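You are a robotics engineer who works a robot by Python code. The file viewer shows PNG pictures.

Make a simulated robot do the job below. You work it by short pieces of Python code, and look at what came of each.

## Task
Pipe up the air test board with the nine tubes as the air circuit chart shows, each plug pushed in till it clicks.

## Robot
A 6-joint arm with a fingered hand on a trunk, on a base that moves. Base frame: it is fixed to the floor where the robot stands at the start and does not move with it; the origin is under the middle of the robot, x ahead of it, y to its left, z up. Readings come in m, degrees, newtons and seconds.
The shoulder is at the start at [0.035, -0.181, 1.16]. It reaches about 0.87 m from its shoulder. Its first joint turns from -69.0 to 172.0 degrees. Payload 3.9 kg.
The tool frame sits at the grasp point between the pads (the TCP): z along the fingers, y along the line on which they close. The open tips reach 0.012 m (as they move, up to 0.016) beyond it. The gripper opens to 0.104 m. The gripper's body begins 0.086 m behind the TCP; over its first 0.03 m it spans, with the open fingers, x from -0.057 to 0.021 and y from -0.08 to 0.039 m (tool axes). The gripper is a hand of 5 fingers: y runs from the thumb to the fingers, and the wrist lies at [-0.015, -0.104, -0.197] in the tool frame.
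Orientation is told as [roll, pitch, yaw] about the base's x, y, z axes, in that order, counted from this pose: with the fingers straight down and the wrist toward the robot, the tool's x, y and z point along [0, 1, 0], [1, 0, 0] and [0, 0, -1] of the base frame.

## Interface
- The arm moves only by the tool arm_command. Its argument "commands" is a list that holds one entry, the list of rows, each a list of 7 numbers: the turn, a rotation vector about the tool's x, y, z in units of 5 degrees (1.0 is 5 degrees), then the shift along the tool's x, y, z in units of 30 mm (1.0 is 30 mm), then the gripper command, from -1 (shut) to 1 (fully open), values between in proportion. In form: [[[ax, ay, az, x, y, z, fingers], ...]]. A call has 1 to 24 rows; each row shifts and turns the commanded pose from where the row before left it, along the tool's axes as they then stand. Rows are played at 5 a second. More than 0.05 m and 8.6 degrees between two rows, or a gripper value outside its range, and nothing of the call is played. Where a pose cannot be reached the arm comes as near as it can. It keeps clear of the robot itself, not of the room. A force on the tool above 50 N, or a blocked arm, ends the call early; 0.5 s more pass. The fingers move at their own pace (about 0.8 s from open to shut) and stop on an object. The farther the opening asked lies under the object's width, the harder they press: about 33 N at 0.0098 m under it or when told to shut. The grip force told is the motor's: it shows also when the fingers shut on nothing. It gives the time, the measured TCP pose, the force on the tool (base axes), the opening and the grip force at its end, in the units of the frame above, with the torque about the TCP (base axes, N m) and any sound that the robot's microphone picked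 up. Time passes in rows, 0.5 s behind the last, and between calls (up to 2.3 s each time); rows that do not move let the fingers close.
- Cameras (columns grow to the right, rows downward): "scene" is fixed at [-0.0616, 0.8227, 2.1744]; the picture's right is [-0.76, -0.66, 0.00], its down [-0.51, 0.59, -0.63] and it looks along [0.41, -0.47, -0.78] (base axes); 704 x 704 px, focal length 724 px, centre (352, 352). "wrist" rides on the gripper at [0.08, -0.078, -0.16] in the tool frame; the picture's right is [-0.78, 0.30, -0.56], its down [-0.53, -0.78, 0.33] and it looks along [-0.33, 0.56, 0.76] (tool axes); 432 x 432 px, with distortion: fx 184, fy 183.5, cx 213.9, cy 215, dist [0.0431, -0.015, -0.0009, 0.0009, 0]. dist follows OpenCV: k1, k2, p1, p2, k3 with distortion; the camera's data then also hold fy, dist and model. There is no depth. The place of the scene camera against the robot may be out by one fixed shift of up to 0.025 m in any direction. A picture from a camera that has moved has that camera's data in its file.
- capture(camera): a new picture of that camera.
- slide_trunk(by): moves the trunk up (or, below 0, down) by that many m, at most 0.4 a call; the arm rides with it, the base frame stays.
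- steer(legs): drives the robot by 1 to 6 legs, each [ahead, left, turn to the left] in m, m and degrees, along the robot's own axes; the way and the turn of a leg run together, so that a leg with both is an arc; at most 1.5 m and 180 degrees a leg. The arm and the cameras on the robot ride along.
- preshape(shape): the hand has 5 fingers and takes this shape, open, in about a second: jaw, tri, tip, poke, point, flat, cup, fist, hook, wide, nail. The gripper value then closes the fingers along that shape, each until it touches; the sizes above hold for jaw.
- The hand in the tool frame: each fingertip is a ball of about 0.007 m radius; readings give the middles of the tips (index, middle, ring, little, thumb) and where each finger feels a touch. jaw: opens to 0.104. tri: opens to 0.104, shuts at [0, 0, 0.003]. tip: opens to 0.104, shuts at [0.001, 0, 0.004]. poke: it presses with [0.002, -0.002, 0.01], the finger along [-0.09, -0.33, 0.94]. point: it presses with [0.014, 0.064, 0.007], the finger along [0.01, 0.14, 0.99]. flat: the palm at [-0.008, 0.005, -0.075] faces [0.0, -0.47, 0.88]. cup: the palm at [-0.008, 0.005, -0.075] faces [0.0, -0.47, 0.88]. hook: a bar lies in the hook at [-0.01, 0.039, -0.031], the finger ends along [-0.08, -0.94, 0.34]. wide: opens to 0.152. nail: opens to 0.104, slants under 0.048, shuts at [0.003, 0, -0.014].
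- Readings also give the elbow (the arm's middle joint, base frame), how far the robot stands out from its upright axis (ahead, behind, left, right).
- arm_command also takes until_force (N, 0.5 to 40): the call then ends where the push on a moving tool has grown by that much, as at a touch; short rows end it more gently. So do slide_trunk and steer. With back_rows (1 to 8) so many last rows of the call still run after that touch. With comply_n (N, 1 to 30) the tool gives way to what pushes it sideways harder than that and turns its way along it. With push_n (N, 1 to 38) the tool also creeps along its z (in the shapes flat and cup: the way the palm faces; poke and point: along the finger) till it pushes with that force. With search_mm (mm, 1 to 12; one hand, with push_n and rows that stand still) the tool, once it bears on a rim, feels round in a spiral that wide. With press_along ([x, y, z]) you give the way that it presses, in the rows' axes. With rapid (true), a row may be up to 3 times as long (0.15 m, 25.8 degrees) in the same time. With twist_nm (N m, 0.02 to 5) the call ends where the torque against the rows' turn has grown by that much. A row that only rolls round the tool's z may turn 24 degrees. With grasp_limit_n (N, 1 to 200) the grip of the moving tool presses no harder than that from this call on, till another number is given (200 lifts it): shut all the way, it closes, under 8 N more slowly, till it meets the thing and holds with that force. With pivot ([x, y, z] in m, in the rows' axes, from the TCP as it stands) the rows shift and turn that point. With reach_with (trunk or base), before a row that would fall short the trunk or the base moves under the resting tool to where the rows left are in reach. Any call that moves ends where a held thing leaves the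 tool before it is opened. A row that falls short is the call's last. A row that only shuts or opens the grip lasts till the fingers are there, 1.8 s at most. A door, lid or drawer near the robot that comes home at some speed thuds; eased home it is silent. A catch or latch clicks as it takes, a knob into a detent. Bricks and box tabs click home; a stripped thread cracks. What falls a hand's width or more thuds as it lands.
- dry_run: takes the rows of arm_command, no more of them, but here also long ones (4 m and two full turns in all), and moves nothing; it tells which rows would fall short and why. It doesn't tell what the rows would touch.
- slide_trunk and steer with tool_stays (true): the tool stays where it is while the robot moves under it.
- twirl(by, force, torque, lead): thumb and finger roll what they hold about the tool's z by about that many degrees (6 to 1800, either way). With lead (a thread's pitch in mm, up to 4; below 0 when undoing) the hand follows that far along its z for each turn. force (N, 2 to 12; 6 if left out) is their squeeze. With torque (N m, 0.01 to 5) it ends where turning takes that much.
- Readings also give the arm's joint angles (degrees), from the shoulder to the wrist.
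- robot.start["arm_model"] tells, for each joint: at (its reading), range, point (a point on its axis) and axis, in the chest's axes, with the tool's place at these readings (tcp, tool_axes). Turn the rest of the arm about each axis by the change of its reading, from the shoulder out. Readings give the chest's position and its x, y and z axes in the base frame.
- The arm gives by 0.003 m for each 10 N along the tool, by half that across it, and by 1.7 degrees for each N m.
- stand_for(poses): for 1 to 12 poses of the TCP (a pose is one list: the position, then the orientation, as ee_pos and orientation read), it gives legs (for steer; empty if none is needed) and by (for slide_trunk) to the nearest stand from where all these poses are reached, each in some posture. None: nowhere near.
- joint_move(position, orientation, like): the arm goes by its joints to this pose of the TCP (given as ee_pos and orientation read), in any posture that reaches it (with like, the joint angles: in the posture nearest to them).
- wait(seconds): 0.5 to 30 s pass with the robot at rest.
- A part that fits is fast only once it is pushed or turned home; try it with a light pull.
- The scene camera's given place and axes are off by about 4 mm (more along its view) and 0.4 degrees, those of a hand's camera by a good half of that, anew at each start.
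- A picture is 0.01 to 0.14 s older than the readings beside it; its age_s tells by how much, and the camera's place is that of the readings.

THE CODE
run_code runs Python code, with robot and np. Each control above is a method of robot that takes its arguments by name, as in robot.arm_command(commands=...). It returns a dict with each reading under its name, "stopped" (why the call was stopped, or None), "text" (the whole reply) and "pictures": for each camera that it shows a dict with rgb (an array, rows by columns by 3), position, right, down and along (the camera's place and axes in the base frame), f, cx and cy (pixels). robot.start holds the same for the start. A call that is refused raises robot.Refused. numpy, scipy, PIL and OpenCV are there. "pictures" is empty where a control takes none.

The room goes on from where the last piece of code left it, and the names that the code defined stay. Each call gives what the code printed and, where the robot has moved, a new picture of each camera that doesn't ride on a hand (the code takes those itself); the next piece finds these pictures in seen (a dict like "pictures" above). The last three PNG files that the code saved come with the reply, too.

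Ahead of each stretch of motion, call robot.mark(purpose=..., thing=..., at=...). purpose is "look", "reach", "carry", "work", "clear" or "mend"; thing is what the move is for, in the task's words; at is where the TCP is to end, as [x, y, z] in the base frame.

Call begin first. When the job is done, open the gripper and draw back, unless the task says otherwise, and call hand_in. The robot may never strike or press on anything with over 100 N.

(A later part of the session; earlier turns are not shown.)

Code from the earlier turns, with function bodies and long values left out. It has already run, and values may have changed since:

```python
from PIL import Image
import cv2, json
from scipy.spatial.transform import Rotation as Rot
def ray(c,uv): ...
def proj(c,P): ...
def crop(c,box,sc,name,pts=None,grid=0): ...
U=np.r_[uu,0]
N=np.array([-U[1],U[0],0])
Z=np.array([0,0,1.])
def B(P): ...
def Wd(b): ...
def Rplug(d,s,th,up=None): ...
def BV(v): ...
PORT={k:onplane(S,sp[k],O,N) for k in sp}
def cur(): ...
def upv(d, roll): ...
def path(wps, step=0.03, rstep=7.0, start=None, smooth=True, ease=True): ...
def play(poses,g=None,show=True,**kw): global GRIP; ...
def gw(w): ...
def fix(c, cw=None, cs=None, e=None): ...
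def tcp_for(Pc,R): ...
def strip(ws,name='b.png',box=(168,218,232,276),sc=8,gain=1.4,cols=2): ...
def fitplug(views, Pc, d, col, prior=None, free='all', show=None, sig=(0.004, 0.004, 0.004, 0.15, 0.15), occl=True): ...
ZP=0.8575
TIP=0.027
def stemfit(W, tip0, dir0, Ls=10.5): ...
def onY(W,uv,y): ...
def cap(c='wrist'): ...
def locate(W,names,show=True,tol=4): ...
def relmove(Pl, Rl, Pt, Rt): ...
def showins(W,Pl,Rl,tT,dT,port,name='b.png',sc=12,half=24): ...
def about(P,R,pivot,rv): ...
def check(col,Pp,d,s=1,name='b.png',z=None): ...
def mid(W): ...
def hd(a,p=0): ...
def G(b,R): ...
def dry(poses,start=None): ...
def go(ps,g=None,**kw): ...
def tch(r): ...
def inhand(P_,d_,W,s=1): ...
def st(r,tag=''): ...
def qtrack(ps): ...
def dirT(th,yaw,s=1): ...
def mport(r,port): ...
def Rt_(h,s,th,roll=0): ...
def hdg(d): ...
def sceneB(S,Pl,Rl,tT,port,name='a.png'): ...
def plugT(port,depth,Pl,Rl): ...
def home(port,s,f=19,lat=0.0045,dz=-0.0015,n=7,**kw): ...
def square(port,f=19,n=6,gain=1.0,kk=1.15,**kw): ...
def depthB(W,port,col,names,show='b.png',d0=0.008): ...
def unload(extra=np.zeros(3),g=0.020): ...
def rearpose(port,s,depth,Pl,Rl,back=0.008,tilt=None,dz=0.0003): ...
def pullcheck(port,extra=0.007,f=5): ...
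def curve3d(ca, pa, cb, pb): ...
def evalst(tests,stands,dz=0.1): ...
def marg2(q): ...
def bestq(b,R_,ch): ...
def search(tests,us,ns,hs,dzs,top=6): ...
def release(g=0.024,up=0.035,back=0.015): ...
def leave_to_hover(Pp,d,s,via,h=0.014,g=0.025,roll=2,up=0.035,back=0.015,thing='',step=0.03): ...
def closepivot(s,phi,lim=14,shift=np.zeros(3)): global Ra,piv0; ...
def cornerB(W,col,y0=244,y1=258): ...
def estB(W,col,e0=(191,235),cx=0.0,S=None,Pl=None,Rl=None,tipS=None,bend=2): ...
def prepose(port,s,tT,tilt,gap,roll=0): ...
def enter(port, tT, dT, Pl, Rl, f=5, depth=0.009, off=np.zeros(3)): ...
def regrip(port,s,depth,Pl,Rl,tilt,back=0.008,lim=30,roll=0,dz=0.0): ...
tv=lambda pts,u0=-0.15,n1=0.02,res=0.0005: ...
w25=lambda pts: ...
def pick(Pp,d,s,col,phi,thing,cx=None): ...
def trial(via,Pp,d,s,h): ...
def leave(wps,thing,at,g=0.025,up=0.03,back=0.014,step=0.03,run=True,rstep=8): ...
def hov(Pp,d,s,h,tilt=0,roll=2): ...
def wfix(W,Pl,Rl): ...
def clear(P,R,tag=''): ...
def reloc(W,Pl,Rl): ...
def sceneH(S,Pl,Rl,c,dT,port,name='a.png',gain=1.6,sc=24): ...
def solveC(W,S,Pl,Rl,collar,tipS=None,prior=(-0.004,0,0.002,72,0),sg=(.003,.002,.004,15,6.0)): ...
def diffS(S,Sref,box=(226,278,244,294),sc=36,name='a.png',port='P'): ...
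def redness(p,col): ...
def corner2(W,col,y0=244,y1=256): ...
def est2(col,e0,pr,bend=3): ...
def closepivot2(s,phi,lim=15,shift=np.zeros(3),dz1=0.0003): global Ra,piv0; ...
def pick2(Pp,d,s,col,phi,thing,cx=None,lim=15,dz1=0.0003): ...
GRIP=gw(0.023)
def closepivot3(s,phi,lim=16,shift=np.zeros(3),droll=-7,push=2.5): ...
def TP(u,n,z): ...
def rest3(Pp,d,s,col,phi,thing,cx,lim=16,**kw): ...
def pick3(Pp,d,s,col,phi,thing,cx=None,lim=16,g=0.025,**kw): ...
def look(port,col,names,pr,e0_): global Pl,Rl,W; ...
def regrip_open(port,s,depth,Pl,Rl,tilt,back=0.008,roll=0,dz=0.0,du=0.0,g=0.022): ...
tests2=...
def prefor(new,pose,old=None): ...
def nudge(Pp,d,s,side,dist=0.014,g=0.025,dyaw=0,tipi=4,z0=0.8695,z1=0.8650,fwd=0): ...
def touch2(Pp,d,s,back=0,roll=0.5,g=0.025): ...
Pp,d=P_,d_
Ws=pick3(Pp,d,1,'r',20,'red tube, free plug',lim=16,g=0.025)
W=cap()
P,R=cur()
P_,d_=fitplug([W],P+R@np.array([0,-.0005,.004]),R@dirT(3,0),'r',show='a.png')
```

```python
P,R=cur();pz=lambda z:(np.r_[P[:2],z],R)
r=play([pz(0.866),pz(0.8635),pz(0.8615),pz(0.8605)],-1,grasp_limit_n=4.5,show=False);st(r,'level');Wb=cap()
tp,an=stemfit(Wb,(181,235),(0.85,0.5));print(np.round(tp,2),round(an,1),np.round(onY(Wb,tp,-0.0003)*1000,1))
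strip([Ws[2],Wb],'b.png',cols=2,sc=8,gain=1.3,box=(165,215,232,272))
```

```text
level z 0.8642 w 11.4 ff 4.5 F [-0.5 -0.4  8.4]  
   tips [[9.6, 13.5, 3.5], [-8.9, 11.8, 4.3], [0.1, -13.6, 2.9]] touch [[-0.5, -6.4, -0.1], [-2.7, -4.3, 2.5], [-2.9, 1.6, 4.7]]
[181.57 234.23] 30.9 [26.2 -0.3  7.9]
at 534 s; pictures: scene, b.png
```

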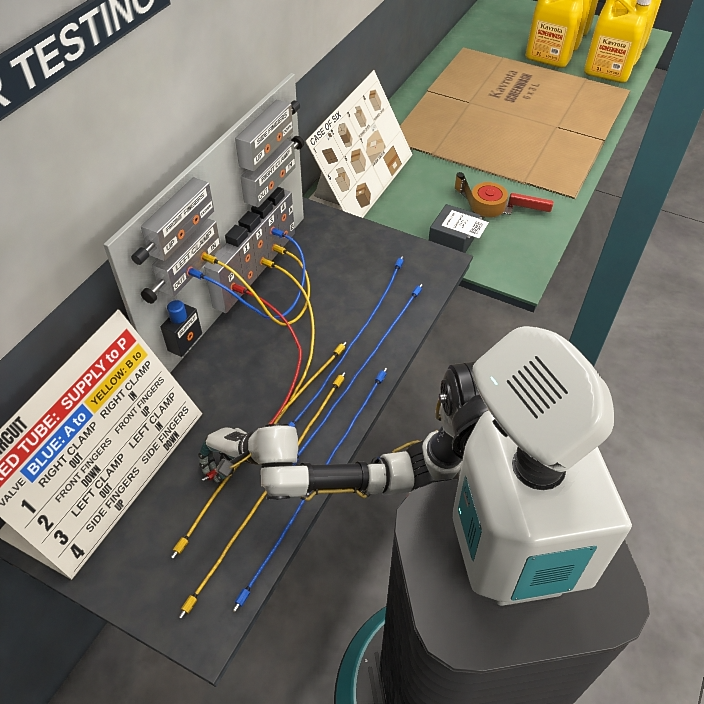

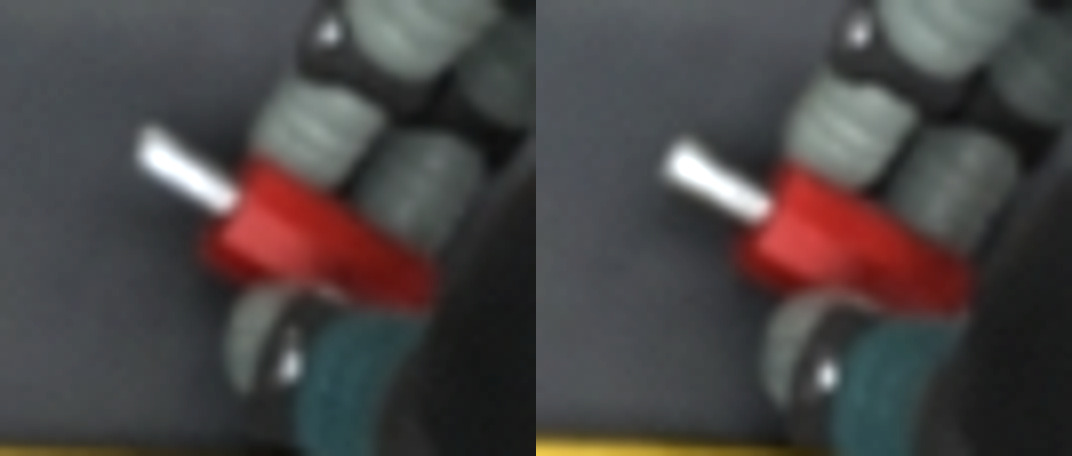

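```python
P,R=cur()
r=play([(P+0.0005*Z,R),(P+0.003*Z,R),(P+0.007*Z,R)],-1,grasp_limit_n=16,show=False);st(r,'firm');Wc=cap()
tp,an=stemfit(Wc,(181,235),(0.85,0.5));print(np.round(tp,2),round(an,1),np.round(onY(Wc,tp,0.001)*1000,1))
tT=onY(Wc,tp,0.001)
pre=prepose('SUP',1,tT,27,0.03,0)
wps=[G((-.45,-.195,.895),Rt_(155,1,21,-5)),G((-.36,-.16,.935),Rt_(130,1,23,-3)),G((-.275,-.11,.945),Rt_(103,1,25,0)),pre]
ps=path(wps,step=0.025,rstep=6);tr=qtrack(ps);print(len(ps),[t[2] for t in tr],dry(ps)[:60])
```

```text
firm z 0.8654 w 10.2 ff 15.6 F [0.9 0.4 0.3]  
   tips [[8.3, 11.6, 3.1], [-10.5, 11.6, 4.3], [0.3, -12.9, 2.7]] touch [[0.6, -3.9, -0.2], [1.0, -5.6, -1.6], [-0.5, 5.2, -0.5]]
[181.86 233.53] 31.6 [25.9  1.   8.8]
14 [33, 31, 30, 29, 25, 22, 19, 17, 15, 14, 13, 14, 16, 17] every row is in reach
fingertips at the last pose, as now be
at 535 s; pictures: scene
```

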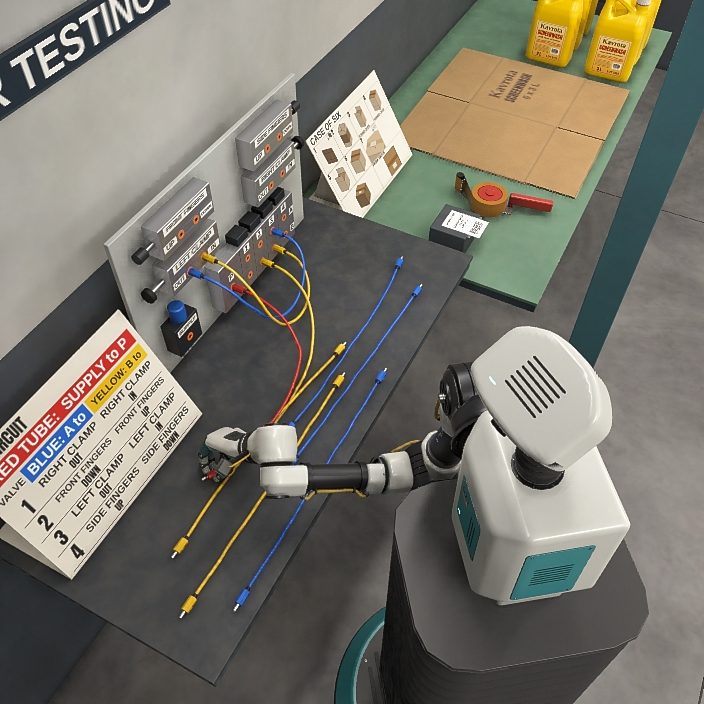

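```python
robot.mark(purpose='carry',thing='red plug to SUPPLY',at=(PORT['SUP']-0.03*N).tolist())
r=go(ps,-1);tch(r)
W=cap();tp,an=stemfit(W,(181,234),(0.85,0.5));print(np.round(tp,2),round(an,1),np.round(onY(W,tp,0.001)*1000,1))
Image.fromarray(cv2.resize(W['rgb'],None,fx=2,fy=2,interpolation=cv2.INTER_CUBIC)).save('a.png')
Pl,Rl=locate(W,['SUP','LC_OUT','1B','1A'][:1],tol=7)
tT=onY(W,tp,0.001);showins(W,Pl,Rl,tT,dirT(10,2),'SUP',half=30)
```

```text
t 538.4 B [-0.2413 -0.0576  0.9455] o [27.1, -0.2, -76.0] F(u,n,z) [ 0.3 -0.6 -0.2] w 0.0107 ff 15.9 q [ 25  35  79 -13 -99 120] | stop: None {'touch': [[0.0095, 0.008, 0.0037], [-0.0093, 0.0068, 0.0034], None, None, [-0.0014, -0.0089, 0.0028]], "joints allow a turn about the tool's z of": [70.0, -90.0]}
   tips [[8.3, 11.6, 3.1], [-10.5, 11.6, 4.3], [-0.9, -13.0, 3.6]] touch [[1.2, -3.6, 0.6], [1.2, -4.8, -0.9], [-0.5, 4.1, -0.8]]
[183.04 233.5 ] 29.8 [25.3  1.   7.4]
SUP ([0.89, 0.87], np.float64(1.33)); 
loc-read [-0.0003  0.0003  0.0005] rms px 0.05
at 538 s; pictures: scene, a.png, b.png
```

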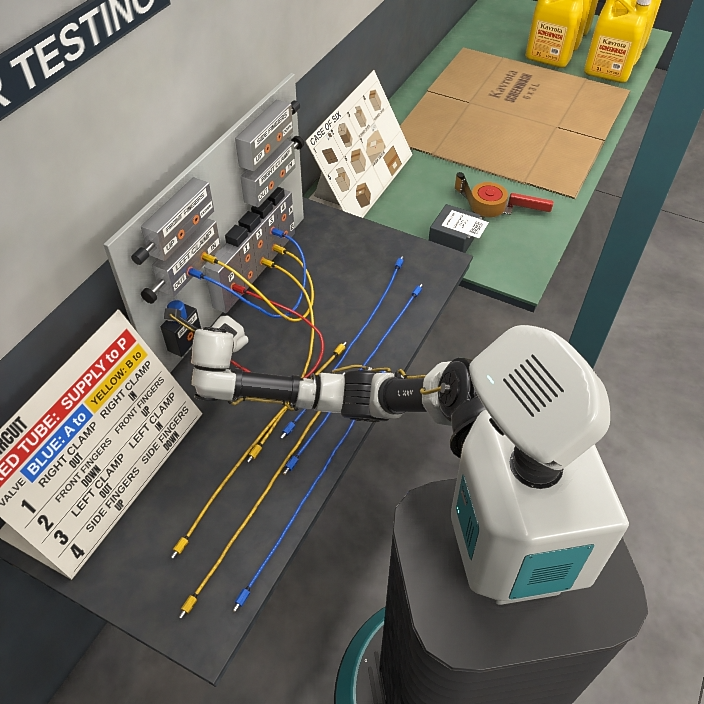

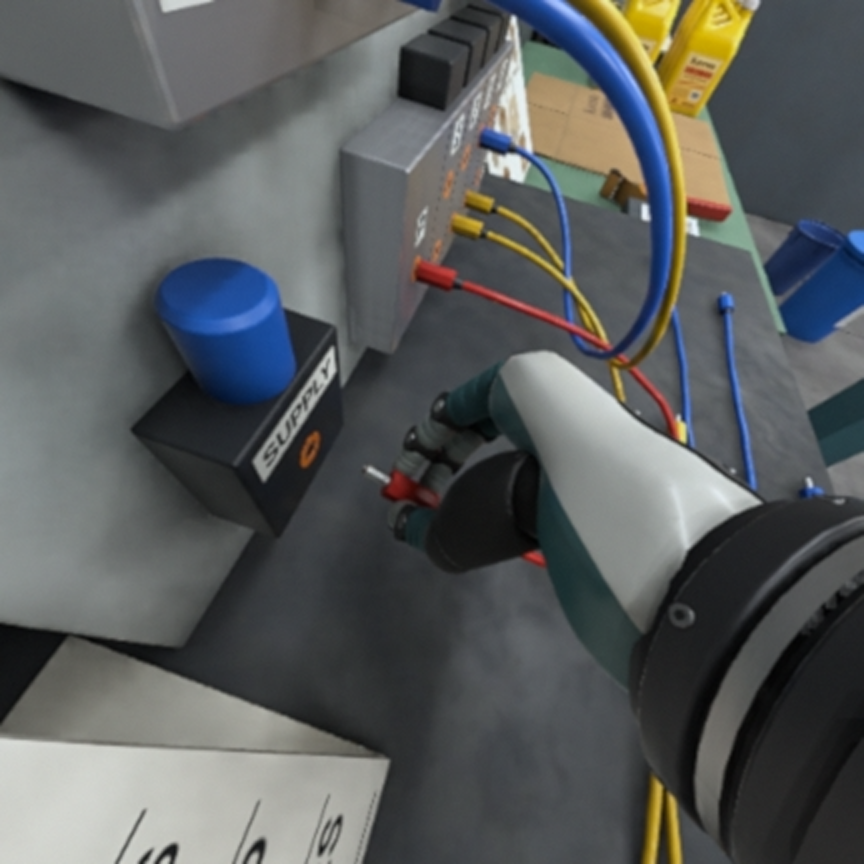

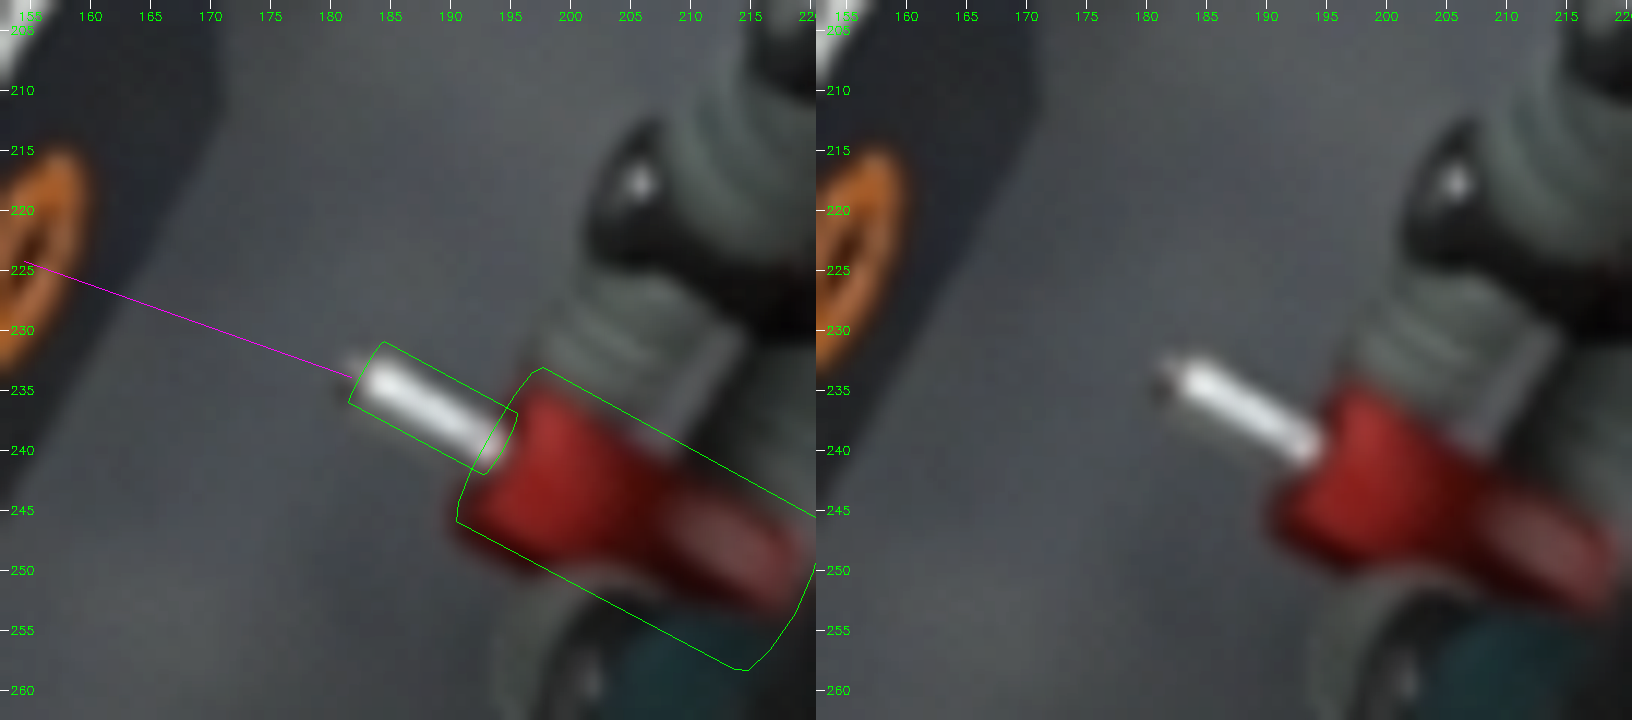

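```python
S=cap('scene');Sf=fix(S)
a=crop(Sf,(100,225,260,385),6,None,grid=10);a=np.ascontiguousarray(a.astype(np.uint8))
T=lambda H:tuple(map(int,np.round(((H+.5-np.array([100,225]))*6-.5))))
for u in (-.25,-.27,-.29,-.31,-.33):
    cv2.circle(a,T(proj(Sf,Wd([u,.02,1.129]))[0]),3,(0,255,0),-1)
P,R=cur();cv2.circle(a,T(proj(Sf,P+R@np.array([.08,-.078,-.16]))[0]),4,(255,0,255),-1)
for p in ([-.33,.04,.85],[-.33,.04,1.3],[-.353,-.09,.85],[-.353,.04,1.1]): cv2.circle(a,T(proj(Sf,Wd(p))[0]),4,(0,255,255),-1)
Image.fromarray(a).save('a.png')
cf=fix(W)
for px in ((193.5,379),(92,323)):
    o,dr=ray(cf,px);print(B(o+dr*(.85-o[2])/dr[2]))
```

```text
[-0.3534 -0.0933  0.85  ]
[-0.3399  0.038   0.85  ]
at 538 s; pictures: a.png
```

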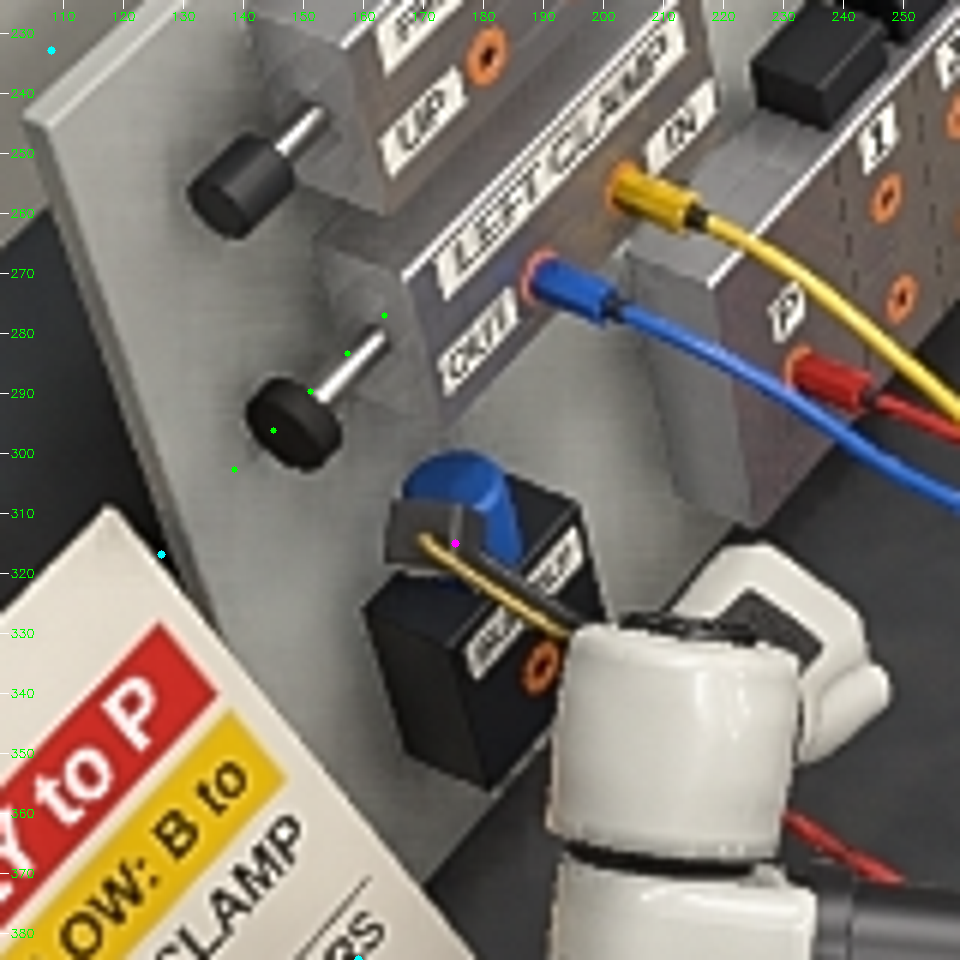

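```python
tp=np.array([181.9,233.7]);tT=onY(W,tp,0.0010);print(tT*1000)
Pt,Rt=prepose('SUP',1,tT,22,0.006,-3)
r=play(path([relmove(Pl,Rl,Pt,Rt)],step=0.008,rstep=3,ease=False),-1,until_force=3,show=False);st(r,'near')
W=cap();tp2,an=stemfit(W,(183,233.5),(0.85,0.5));print(np.round(tp2,2),round(an,1))
Pl,Rl=locate(W,['SUP'],tol=7);print(BV(Pl+Rl@tT-PORT['SUP'])*1000);showins(W,Pl,Rl,tT,dirT(10,2),'SUP',half=22,sc=14)
```

```text
[25.7449  1.      9.1242]
near z 0.9477 w 10.6 ff 15.6 F [ 0.9 -0.  -0.3]  
   tips [[8.3, 11.6, 3.1], [-9.0, 10.6, 3.5], [-0.3, -13.2, 2.5]] touch [[0.0, -4.0, 0.1], [0.0, -3.9, -0.7], [-0.9, 5.1, -0.3]]
[183.05 233.41] 30.5
SUP ([1.45, 0.96], np.float64(1.6)); 
loc-read [-0.0001  0.0003 -0.0001] rms px 0.05
[-0.4804 -6.365   0.2179]
at 540 s; pictures: scene, b.png
```

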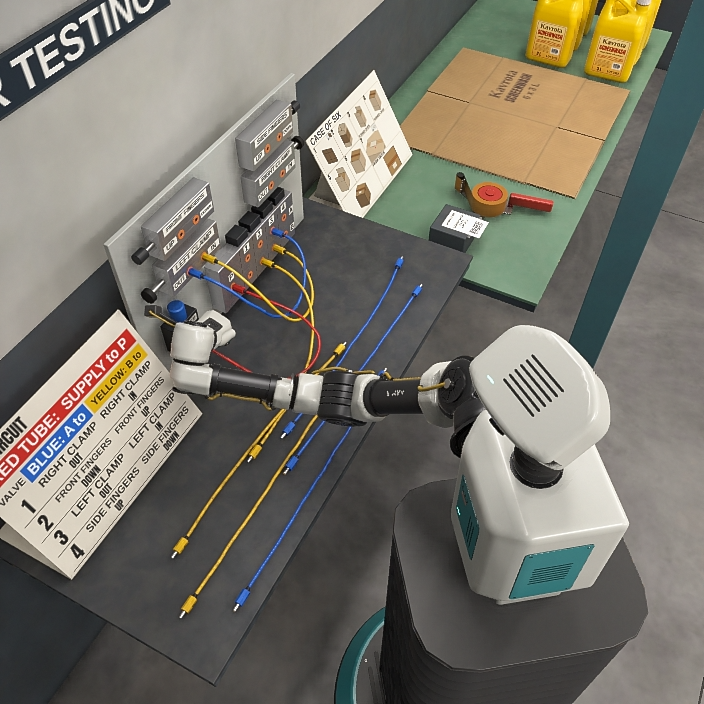

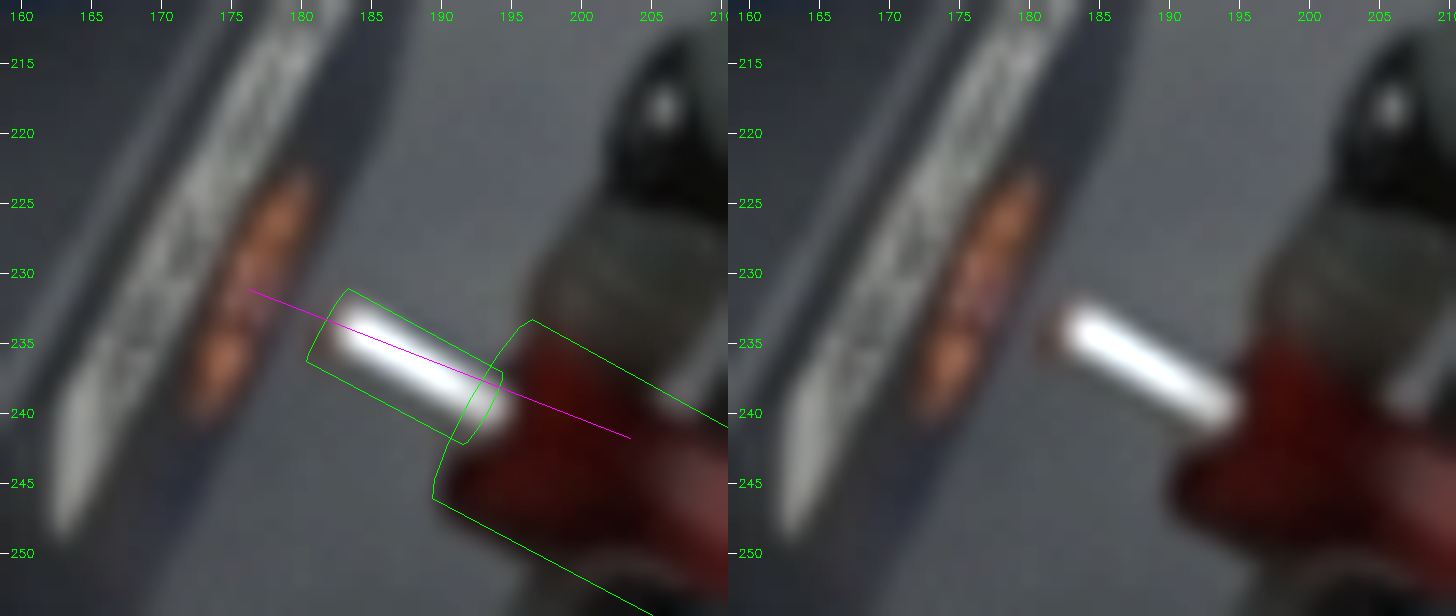

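```python
def carryloc(Pa,Ra):
    global Pl,Rl
    P,R=cur();Pl=Pl+(P-Pa);Rl=R@Ra.T@Rl
def tipoff(port,tT): return np.round(BV(Pl+Rl@tT-PORT[port])*1000,1)
def probe(port,tT,depth=0.004,off=(0,0),f=3.5):
    Pa,Ra=cur();P0_=PORT[port]+off[0]*U+off[1]*Z-Rl@tT;n0=(Pl-P0_)@N
    ns=[x for x in (-0.004,-0.002,0,0.002,0.004,0.006) if x>n0+0.001 and x<=depth+1e-6]
    r=play([relmove(Pl,Rl,P0_+x*N,Rl) for x in ns],-1,until_force=f,show=False);st(r,'probe');carryloc(Pa,Ra);print('   tip-port',tipoff(port,tT));mport(r,port);return r
robot.mark(purpose='work',thing='red plug into SUPPLY',at=(PORT['SUP']-0.016*N).tolist())
r=probe('SUP',tT,0.004,(0.0002,-0.0007))
W=cap();showins(W,Pl,Rl,tT,dirT(10,2),'SUP',half=22,sc=14)
```

```text
probe z 0.9458 w 10.7 ff 15.8 F [-0.5 -1.2  0.2] stopped in row 5: the force on the tool changed by 
   tips [[8.3, 11.6, 3.1], [-9.0, 10.6, 3.5], [-1.3, -13.2, 3.2]] touch [[-0.5, -4.3, -0.7], [0.2, -3.9, -0.4], [0.5, 5.0, 0.1]]
   tip-port [ 1.2  2.5 -1.7]
   tcp-port [  0.3 -25.1  -2.9] M_port [ 0.04 -0.03 -0.02] o [22.1, -2.8, -76.4] t 541.8 heard None
at 542 s; pictures: scene, b.png
```

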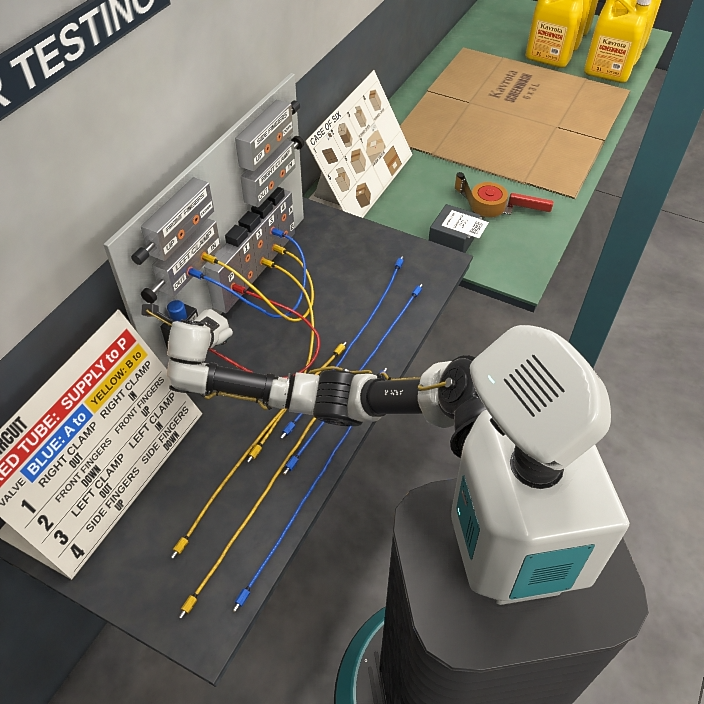

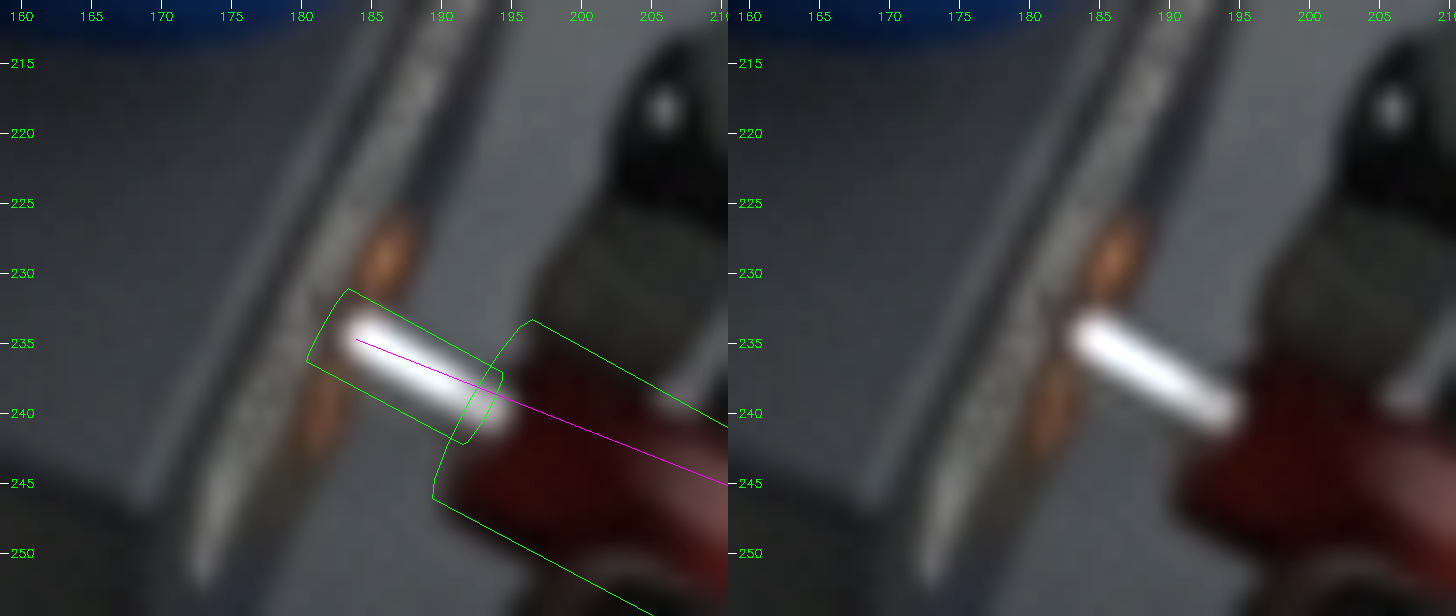

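```python
def level(port,s,tT,dz=0.008,dt=3,f=6,du=0,n=5,droll=0):
    Pa,Ra=cur();pv=Pa+Ra@np.array([0,0,0.0045]);ps=[]
    for i in range(1,n+1):
        a=min(i/(n-1),1);p,R_=about(Pa,Ra,pv,U*dt*a+N*droll*s*a);ps.append((p+(Z*dz+U*du)*a,R_))
    r=play(ps,-1,push_n=f,press_along=(Ra.T@N).tolist(),show=False);st(r,'level');carryloc(Pa,Ra);mport(r,port)
    if r.get('touch') and (r['touch'][2] or r['touch'][3]): print('   KNUCKLE',r['touch'][2:4])
    return r
r=level('SUP',1,tT,0.008,3,6)
W=cap();tp2,an=stemfit(W,(185,235),(0.9,0.4),Ls=8);print(np.round(tp2,2),round(an,1));c,dT=plugT('SUP',0.004,Pl,Rl);showins(W,Pl,Rl,c+TIP*dT,dT,'SUP',half=22,sc=14)
```

```text
level z 0.9537 w 10.4 ff 16.0 F [ 1.1 -3.6 -0.7]  
   tips [[8.2, 10.4, 2.7], [-9.4, 10.5, 2.7], [-1.3, -13.2, 3.2]] touch [[-1.2, -2.6, 2.1], [1.1, -4.4, 0.6], [-0.4, 5.1, -0.4]]
   tcp-port [ -0.3 -24.9   5. ] M_port [-0.03  0.    0.02] o [24.9, -2.9, -76.8] t 543.1 heard None
[183.75 238.53] 22.6
at 543 s; pictures: scene, b.png
```

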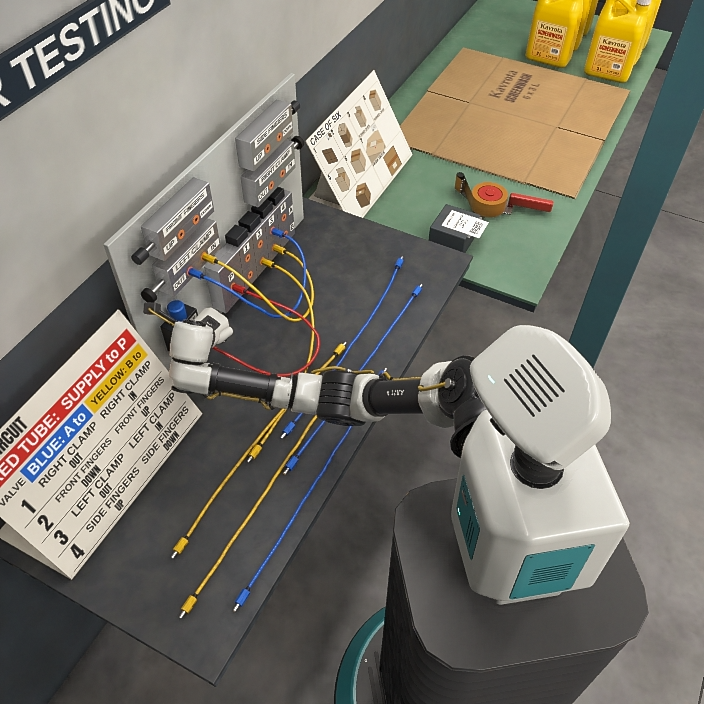

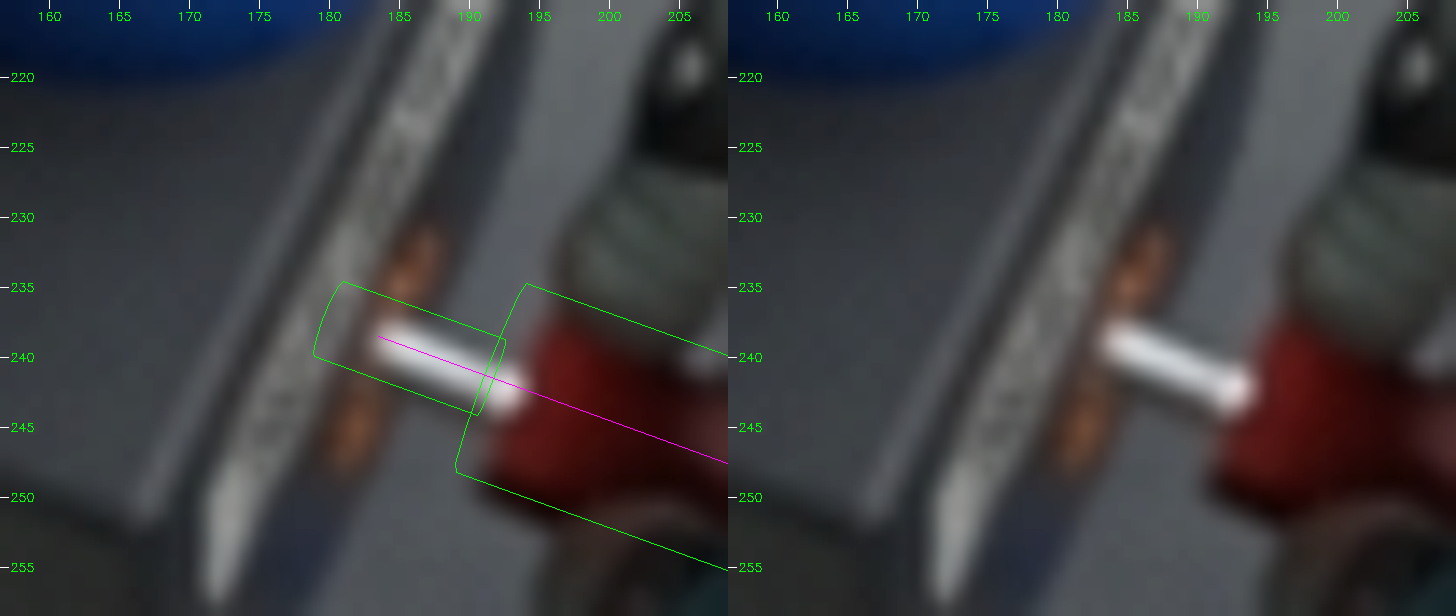

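```python
r=level('SUP',1,tT,0.0018,2,10,n=6)
W=cap();tp2,an=stemfit(W,(187,240),(0.9,0.4),Ls=7);print(np.round(tp2,2),round(an,1));c,dT=plugT('SUP',0.006,Pl,Rl);showins(W,Pl,Rl,c+TIP*dT,dT,'SUP',half=22,sc=14)
```

```text
level z 0.9549 w 10.4 ff 15.9 F [-0.3 -6.5 -1.8]  
   tips [[8.2, 10.4, 2.7], [-9.4, 10.5, 2.7], [-1.3, -13.2, 3.2]] touch [[-1.8, -3.7, 2.4], [0.0, -3.7, 0.0], [-0.4, 5.3, 0.4]]
   tcp-port [ -1.4 -19.    6.2] M_port [0.03 0.01 0.  ] o [26.8, -2.7, -76.6] t 544.7 heard None
[188.37 241.1 ] 16.6
at 545 s; pictures: scene, b.png
```

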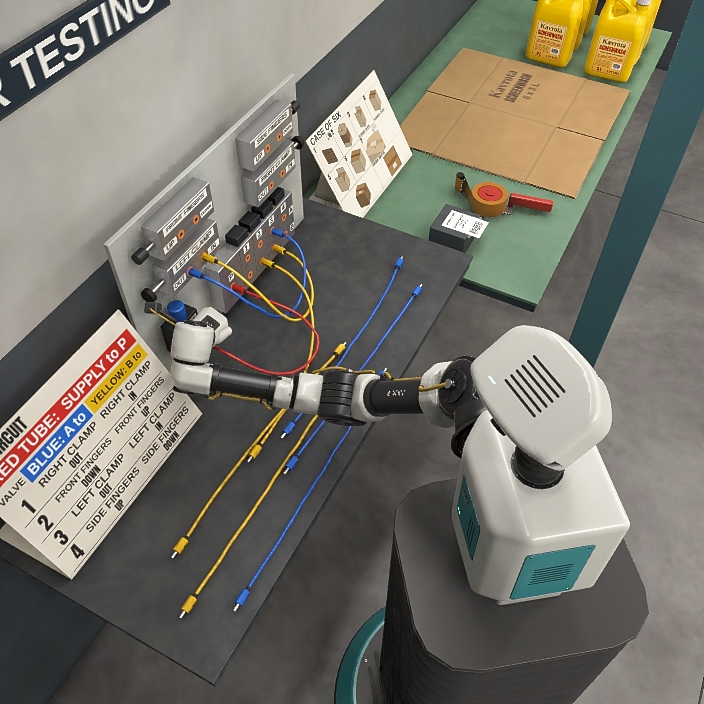

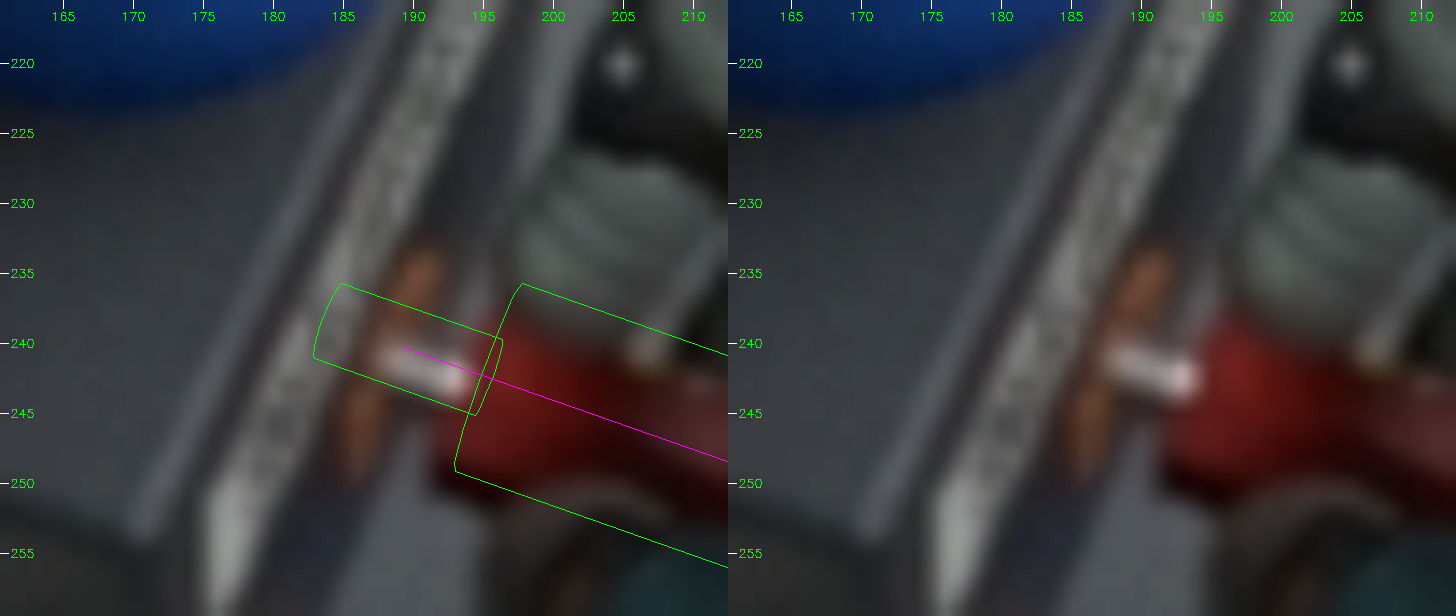

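```python
r=regrip_open('SUP',1,0.007,Pl,Rl,27,back=0.0065,roll=-2)
W=cap();Pl,Rl=locate(W,['SUP'],tol=7);print(BV(Pl-PORT['SUP'])*1000);c,dT=plugT('SUP',0.007,Pl,Rl);print(c*1000);showins(W,Pl,Rl,c+TIP*dT,dT,'SUP',half=30,sc=11)
```

```text
regrip z 0.9515 w 23.4 ff 0.1 F [-0.1  0.4  0.2]  
   tips [[8.5, 18.2, 3.8], [-8.5, 18.4, 4.0], [-0.1, -18.8, 3.5]] touch [None, None, None]
   tcp-port [  0.9 -30.3   2.8] M_port [-0.   -0.02 -0.01] o [27.4, -2.2, -76.3] t 546.7 heard None
SUP ([-0.57, 0.16], np.float64(1.84)); 
loc-read [ 0.0002 -0.0005  0.0002] rms px 0.06
[  1.0401 -30.8156   3.0125]
[ 8.246  -1.1599  7.6022]
at 547 s; pictures: scene, b.png
```

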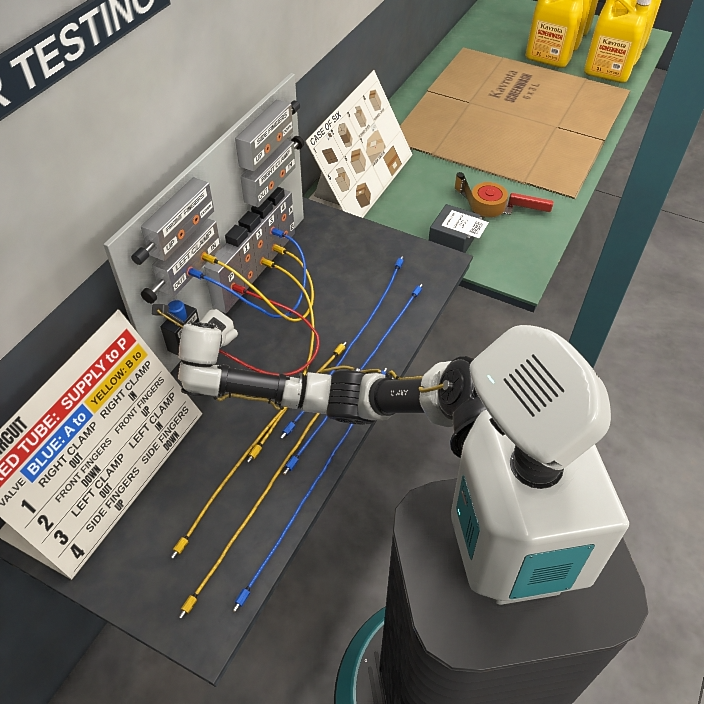

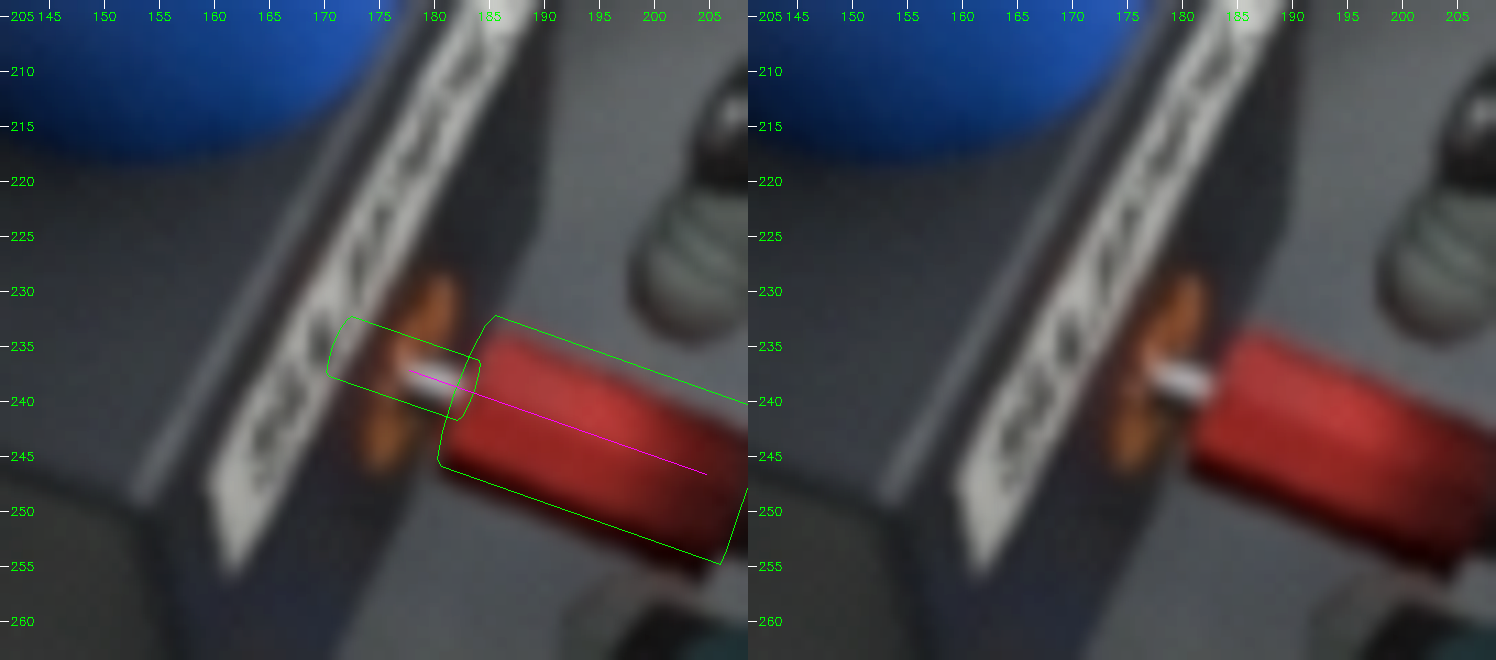

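```python
def closeat(port,target=(0,-0.0300,0.0025),lim=30):
    Pa,Ra=cur();v=PORT[port]+U*target[0]+N*target[1]+Z*target[2]-Pl
    r=play([(Pa+v,Ra)]*2,[GRIP,-1],grasp_limit_n=lim,show=False);st(r,'close');carryloc(Pa,Ra);mport(r,port);return r
r=closeat('SUP',(0.0,-0.0300,0.0025))
r=home('SUP',1,f=24,lat=0.0,dz=0.0,n=6)
if r.get('heard')!='snap' and not r['stopped']: r=square('SUP',f=25,n=7)
W=cap();Pl,Rl=locate(W,['SUP'],tol=7);c,dT=plugT('SUP',0.013,Pl,Rl);showins(W,Pl,Rl,c+TIP*dT,dT,'SUP',half=30,sc=11)
```

```text
close z 0.9520 w 12.7 ff 29.6 F [-0.6 -1.4  0.5]  
   tips [[8.3, 11.5, 2.7], [-9.3, 11.0, 3.1], [-0.2, -11.7, 1.5]] touch [[-1.6, -4.0, 2.7], [3.4, -3.6, 0.7], [-0.5, 4.7, 1.4]]
   tcp-port [ -0.2 -29.7   3.3] M_port [-0.   -0.01 -0.04] o [27.4, -2.2, -76.3] t 548.0 heard None
home z 0.9527 w 7.8 ff 30.1 F [ -0.9 -18.7   3.2]  
   tips [[7.5, 9.0, 3.5], [-5.6, 10.7, 1.9], [-5.4, -11.7, 1.7]] touch [[-1.3, -3.2, -0.1], [1.4, -2.9, 1.2], [0.3, 4.2, 1.1]]
   tcp-port [  3.1 -25.    4. ] M_port [ 0.02  0.06 -0.2 ] o [27.0, -2.0, -76.6] t 549.9 heard None
   du,dz -5.0 -0.8
square z 0.9546 w 8.0 ff 30.2 F [  6.1 -16.3   3.7]  snap
   tips [[6.5, 10.1, 3.0], [-4.9, 11.6, 4.3], [-5.6, -10.5, 1.8]] touch [[-0.3, -3.4, 2.2], [0.1, -2.7, -1.5], [0.1, 3.3, 0.2]]
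   tcp-port [  0.7 -17.6   5.9] M_port [ 0.09  0.01 -0.11] o [27.2, -2.3, -76.9] t 551.8 heard snap
SUP ([-0.88, -1.43], np.float64(1.53)); 
loc-read [-0.0013 -0.0011 -0.0004] rms px 0.14
at 552 s; pictures: scene, b.png
```

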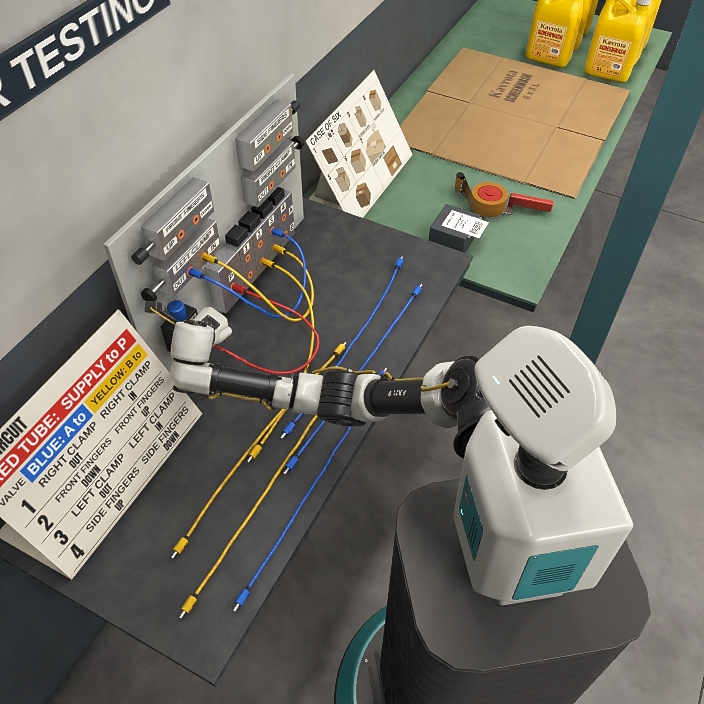

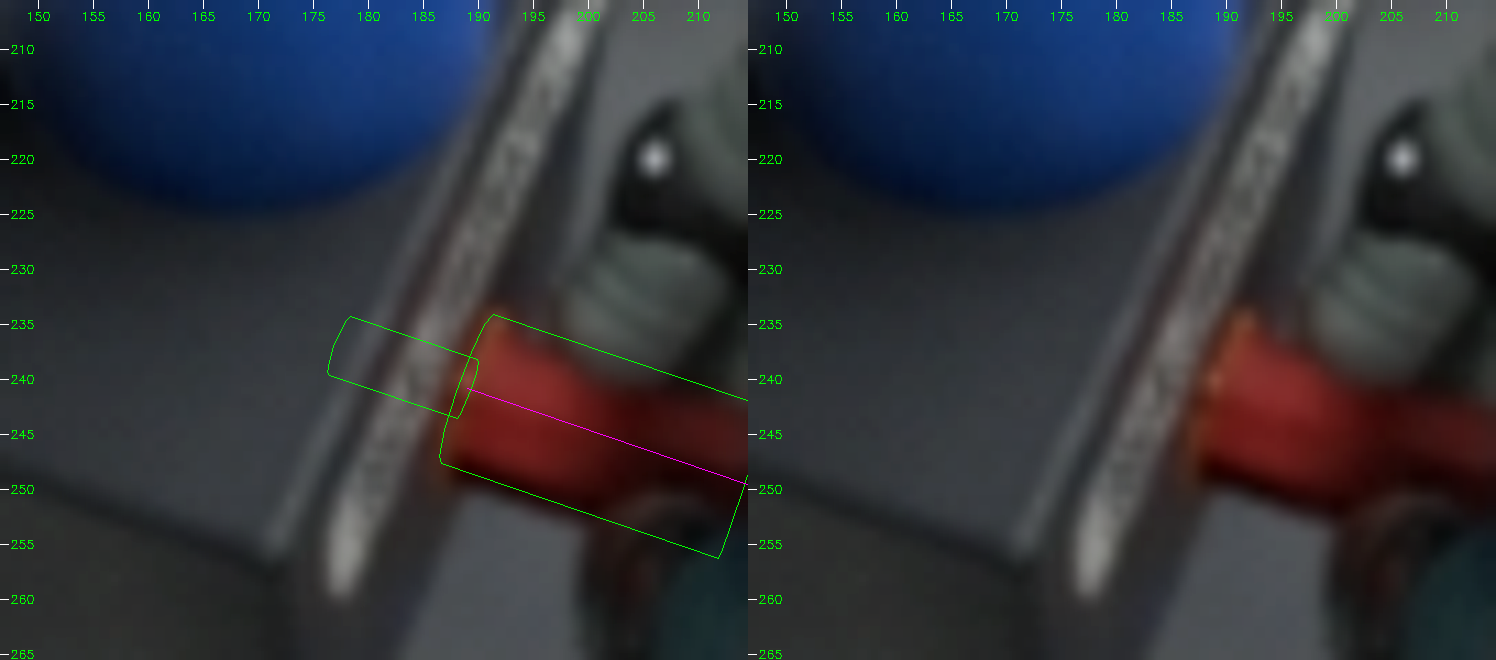

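```python
r=pullcheck('SUP',extra=0.008)
tests2['mid']=((.06,-.2,.92),Rt_(35,-1,24));tests2['mid2']=((.14,-.11,.935),Rt_(70,-1,27))
o=search(tests2,[-.12,-.16,-.2,-.24,-.28],[-.70,-.73,-.76],[0,8,16,24,32],[0.1,0.05],top=14)
```

```text
pull z 0.9548 w 7.1 ff 30.0 F [ 0.6 10.7  2.2]  
   tips [[8.1, 10.6, 3.2], [-4.9, 11.6, 4.3], [-3.3, -10.7, 2.1]] touch [[-1.6, -4.2, 1.5], [0.8, -3.8, -2.0], [0.1, 3.0, 0.7]]
   tcp-port [  0.3 -23.3   6.1] M_port [-0.02 -0.01 -0.02] o [28.0, -1.9, -76.4] t 553.1 heard None
['y3R', 'y3R20', '4B29', '4B38', 'mid', 'mid2']
(np.float64(4.6), -0.16, -0.76, 24, 0.1, [17, 4, 14, 16, 19, 11])
at 553 s; pictures: scene
```

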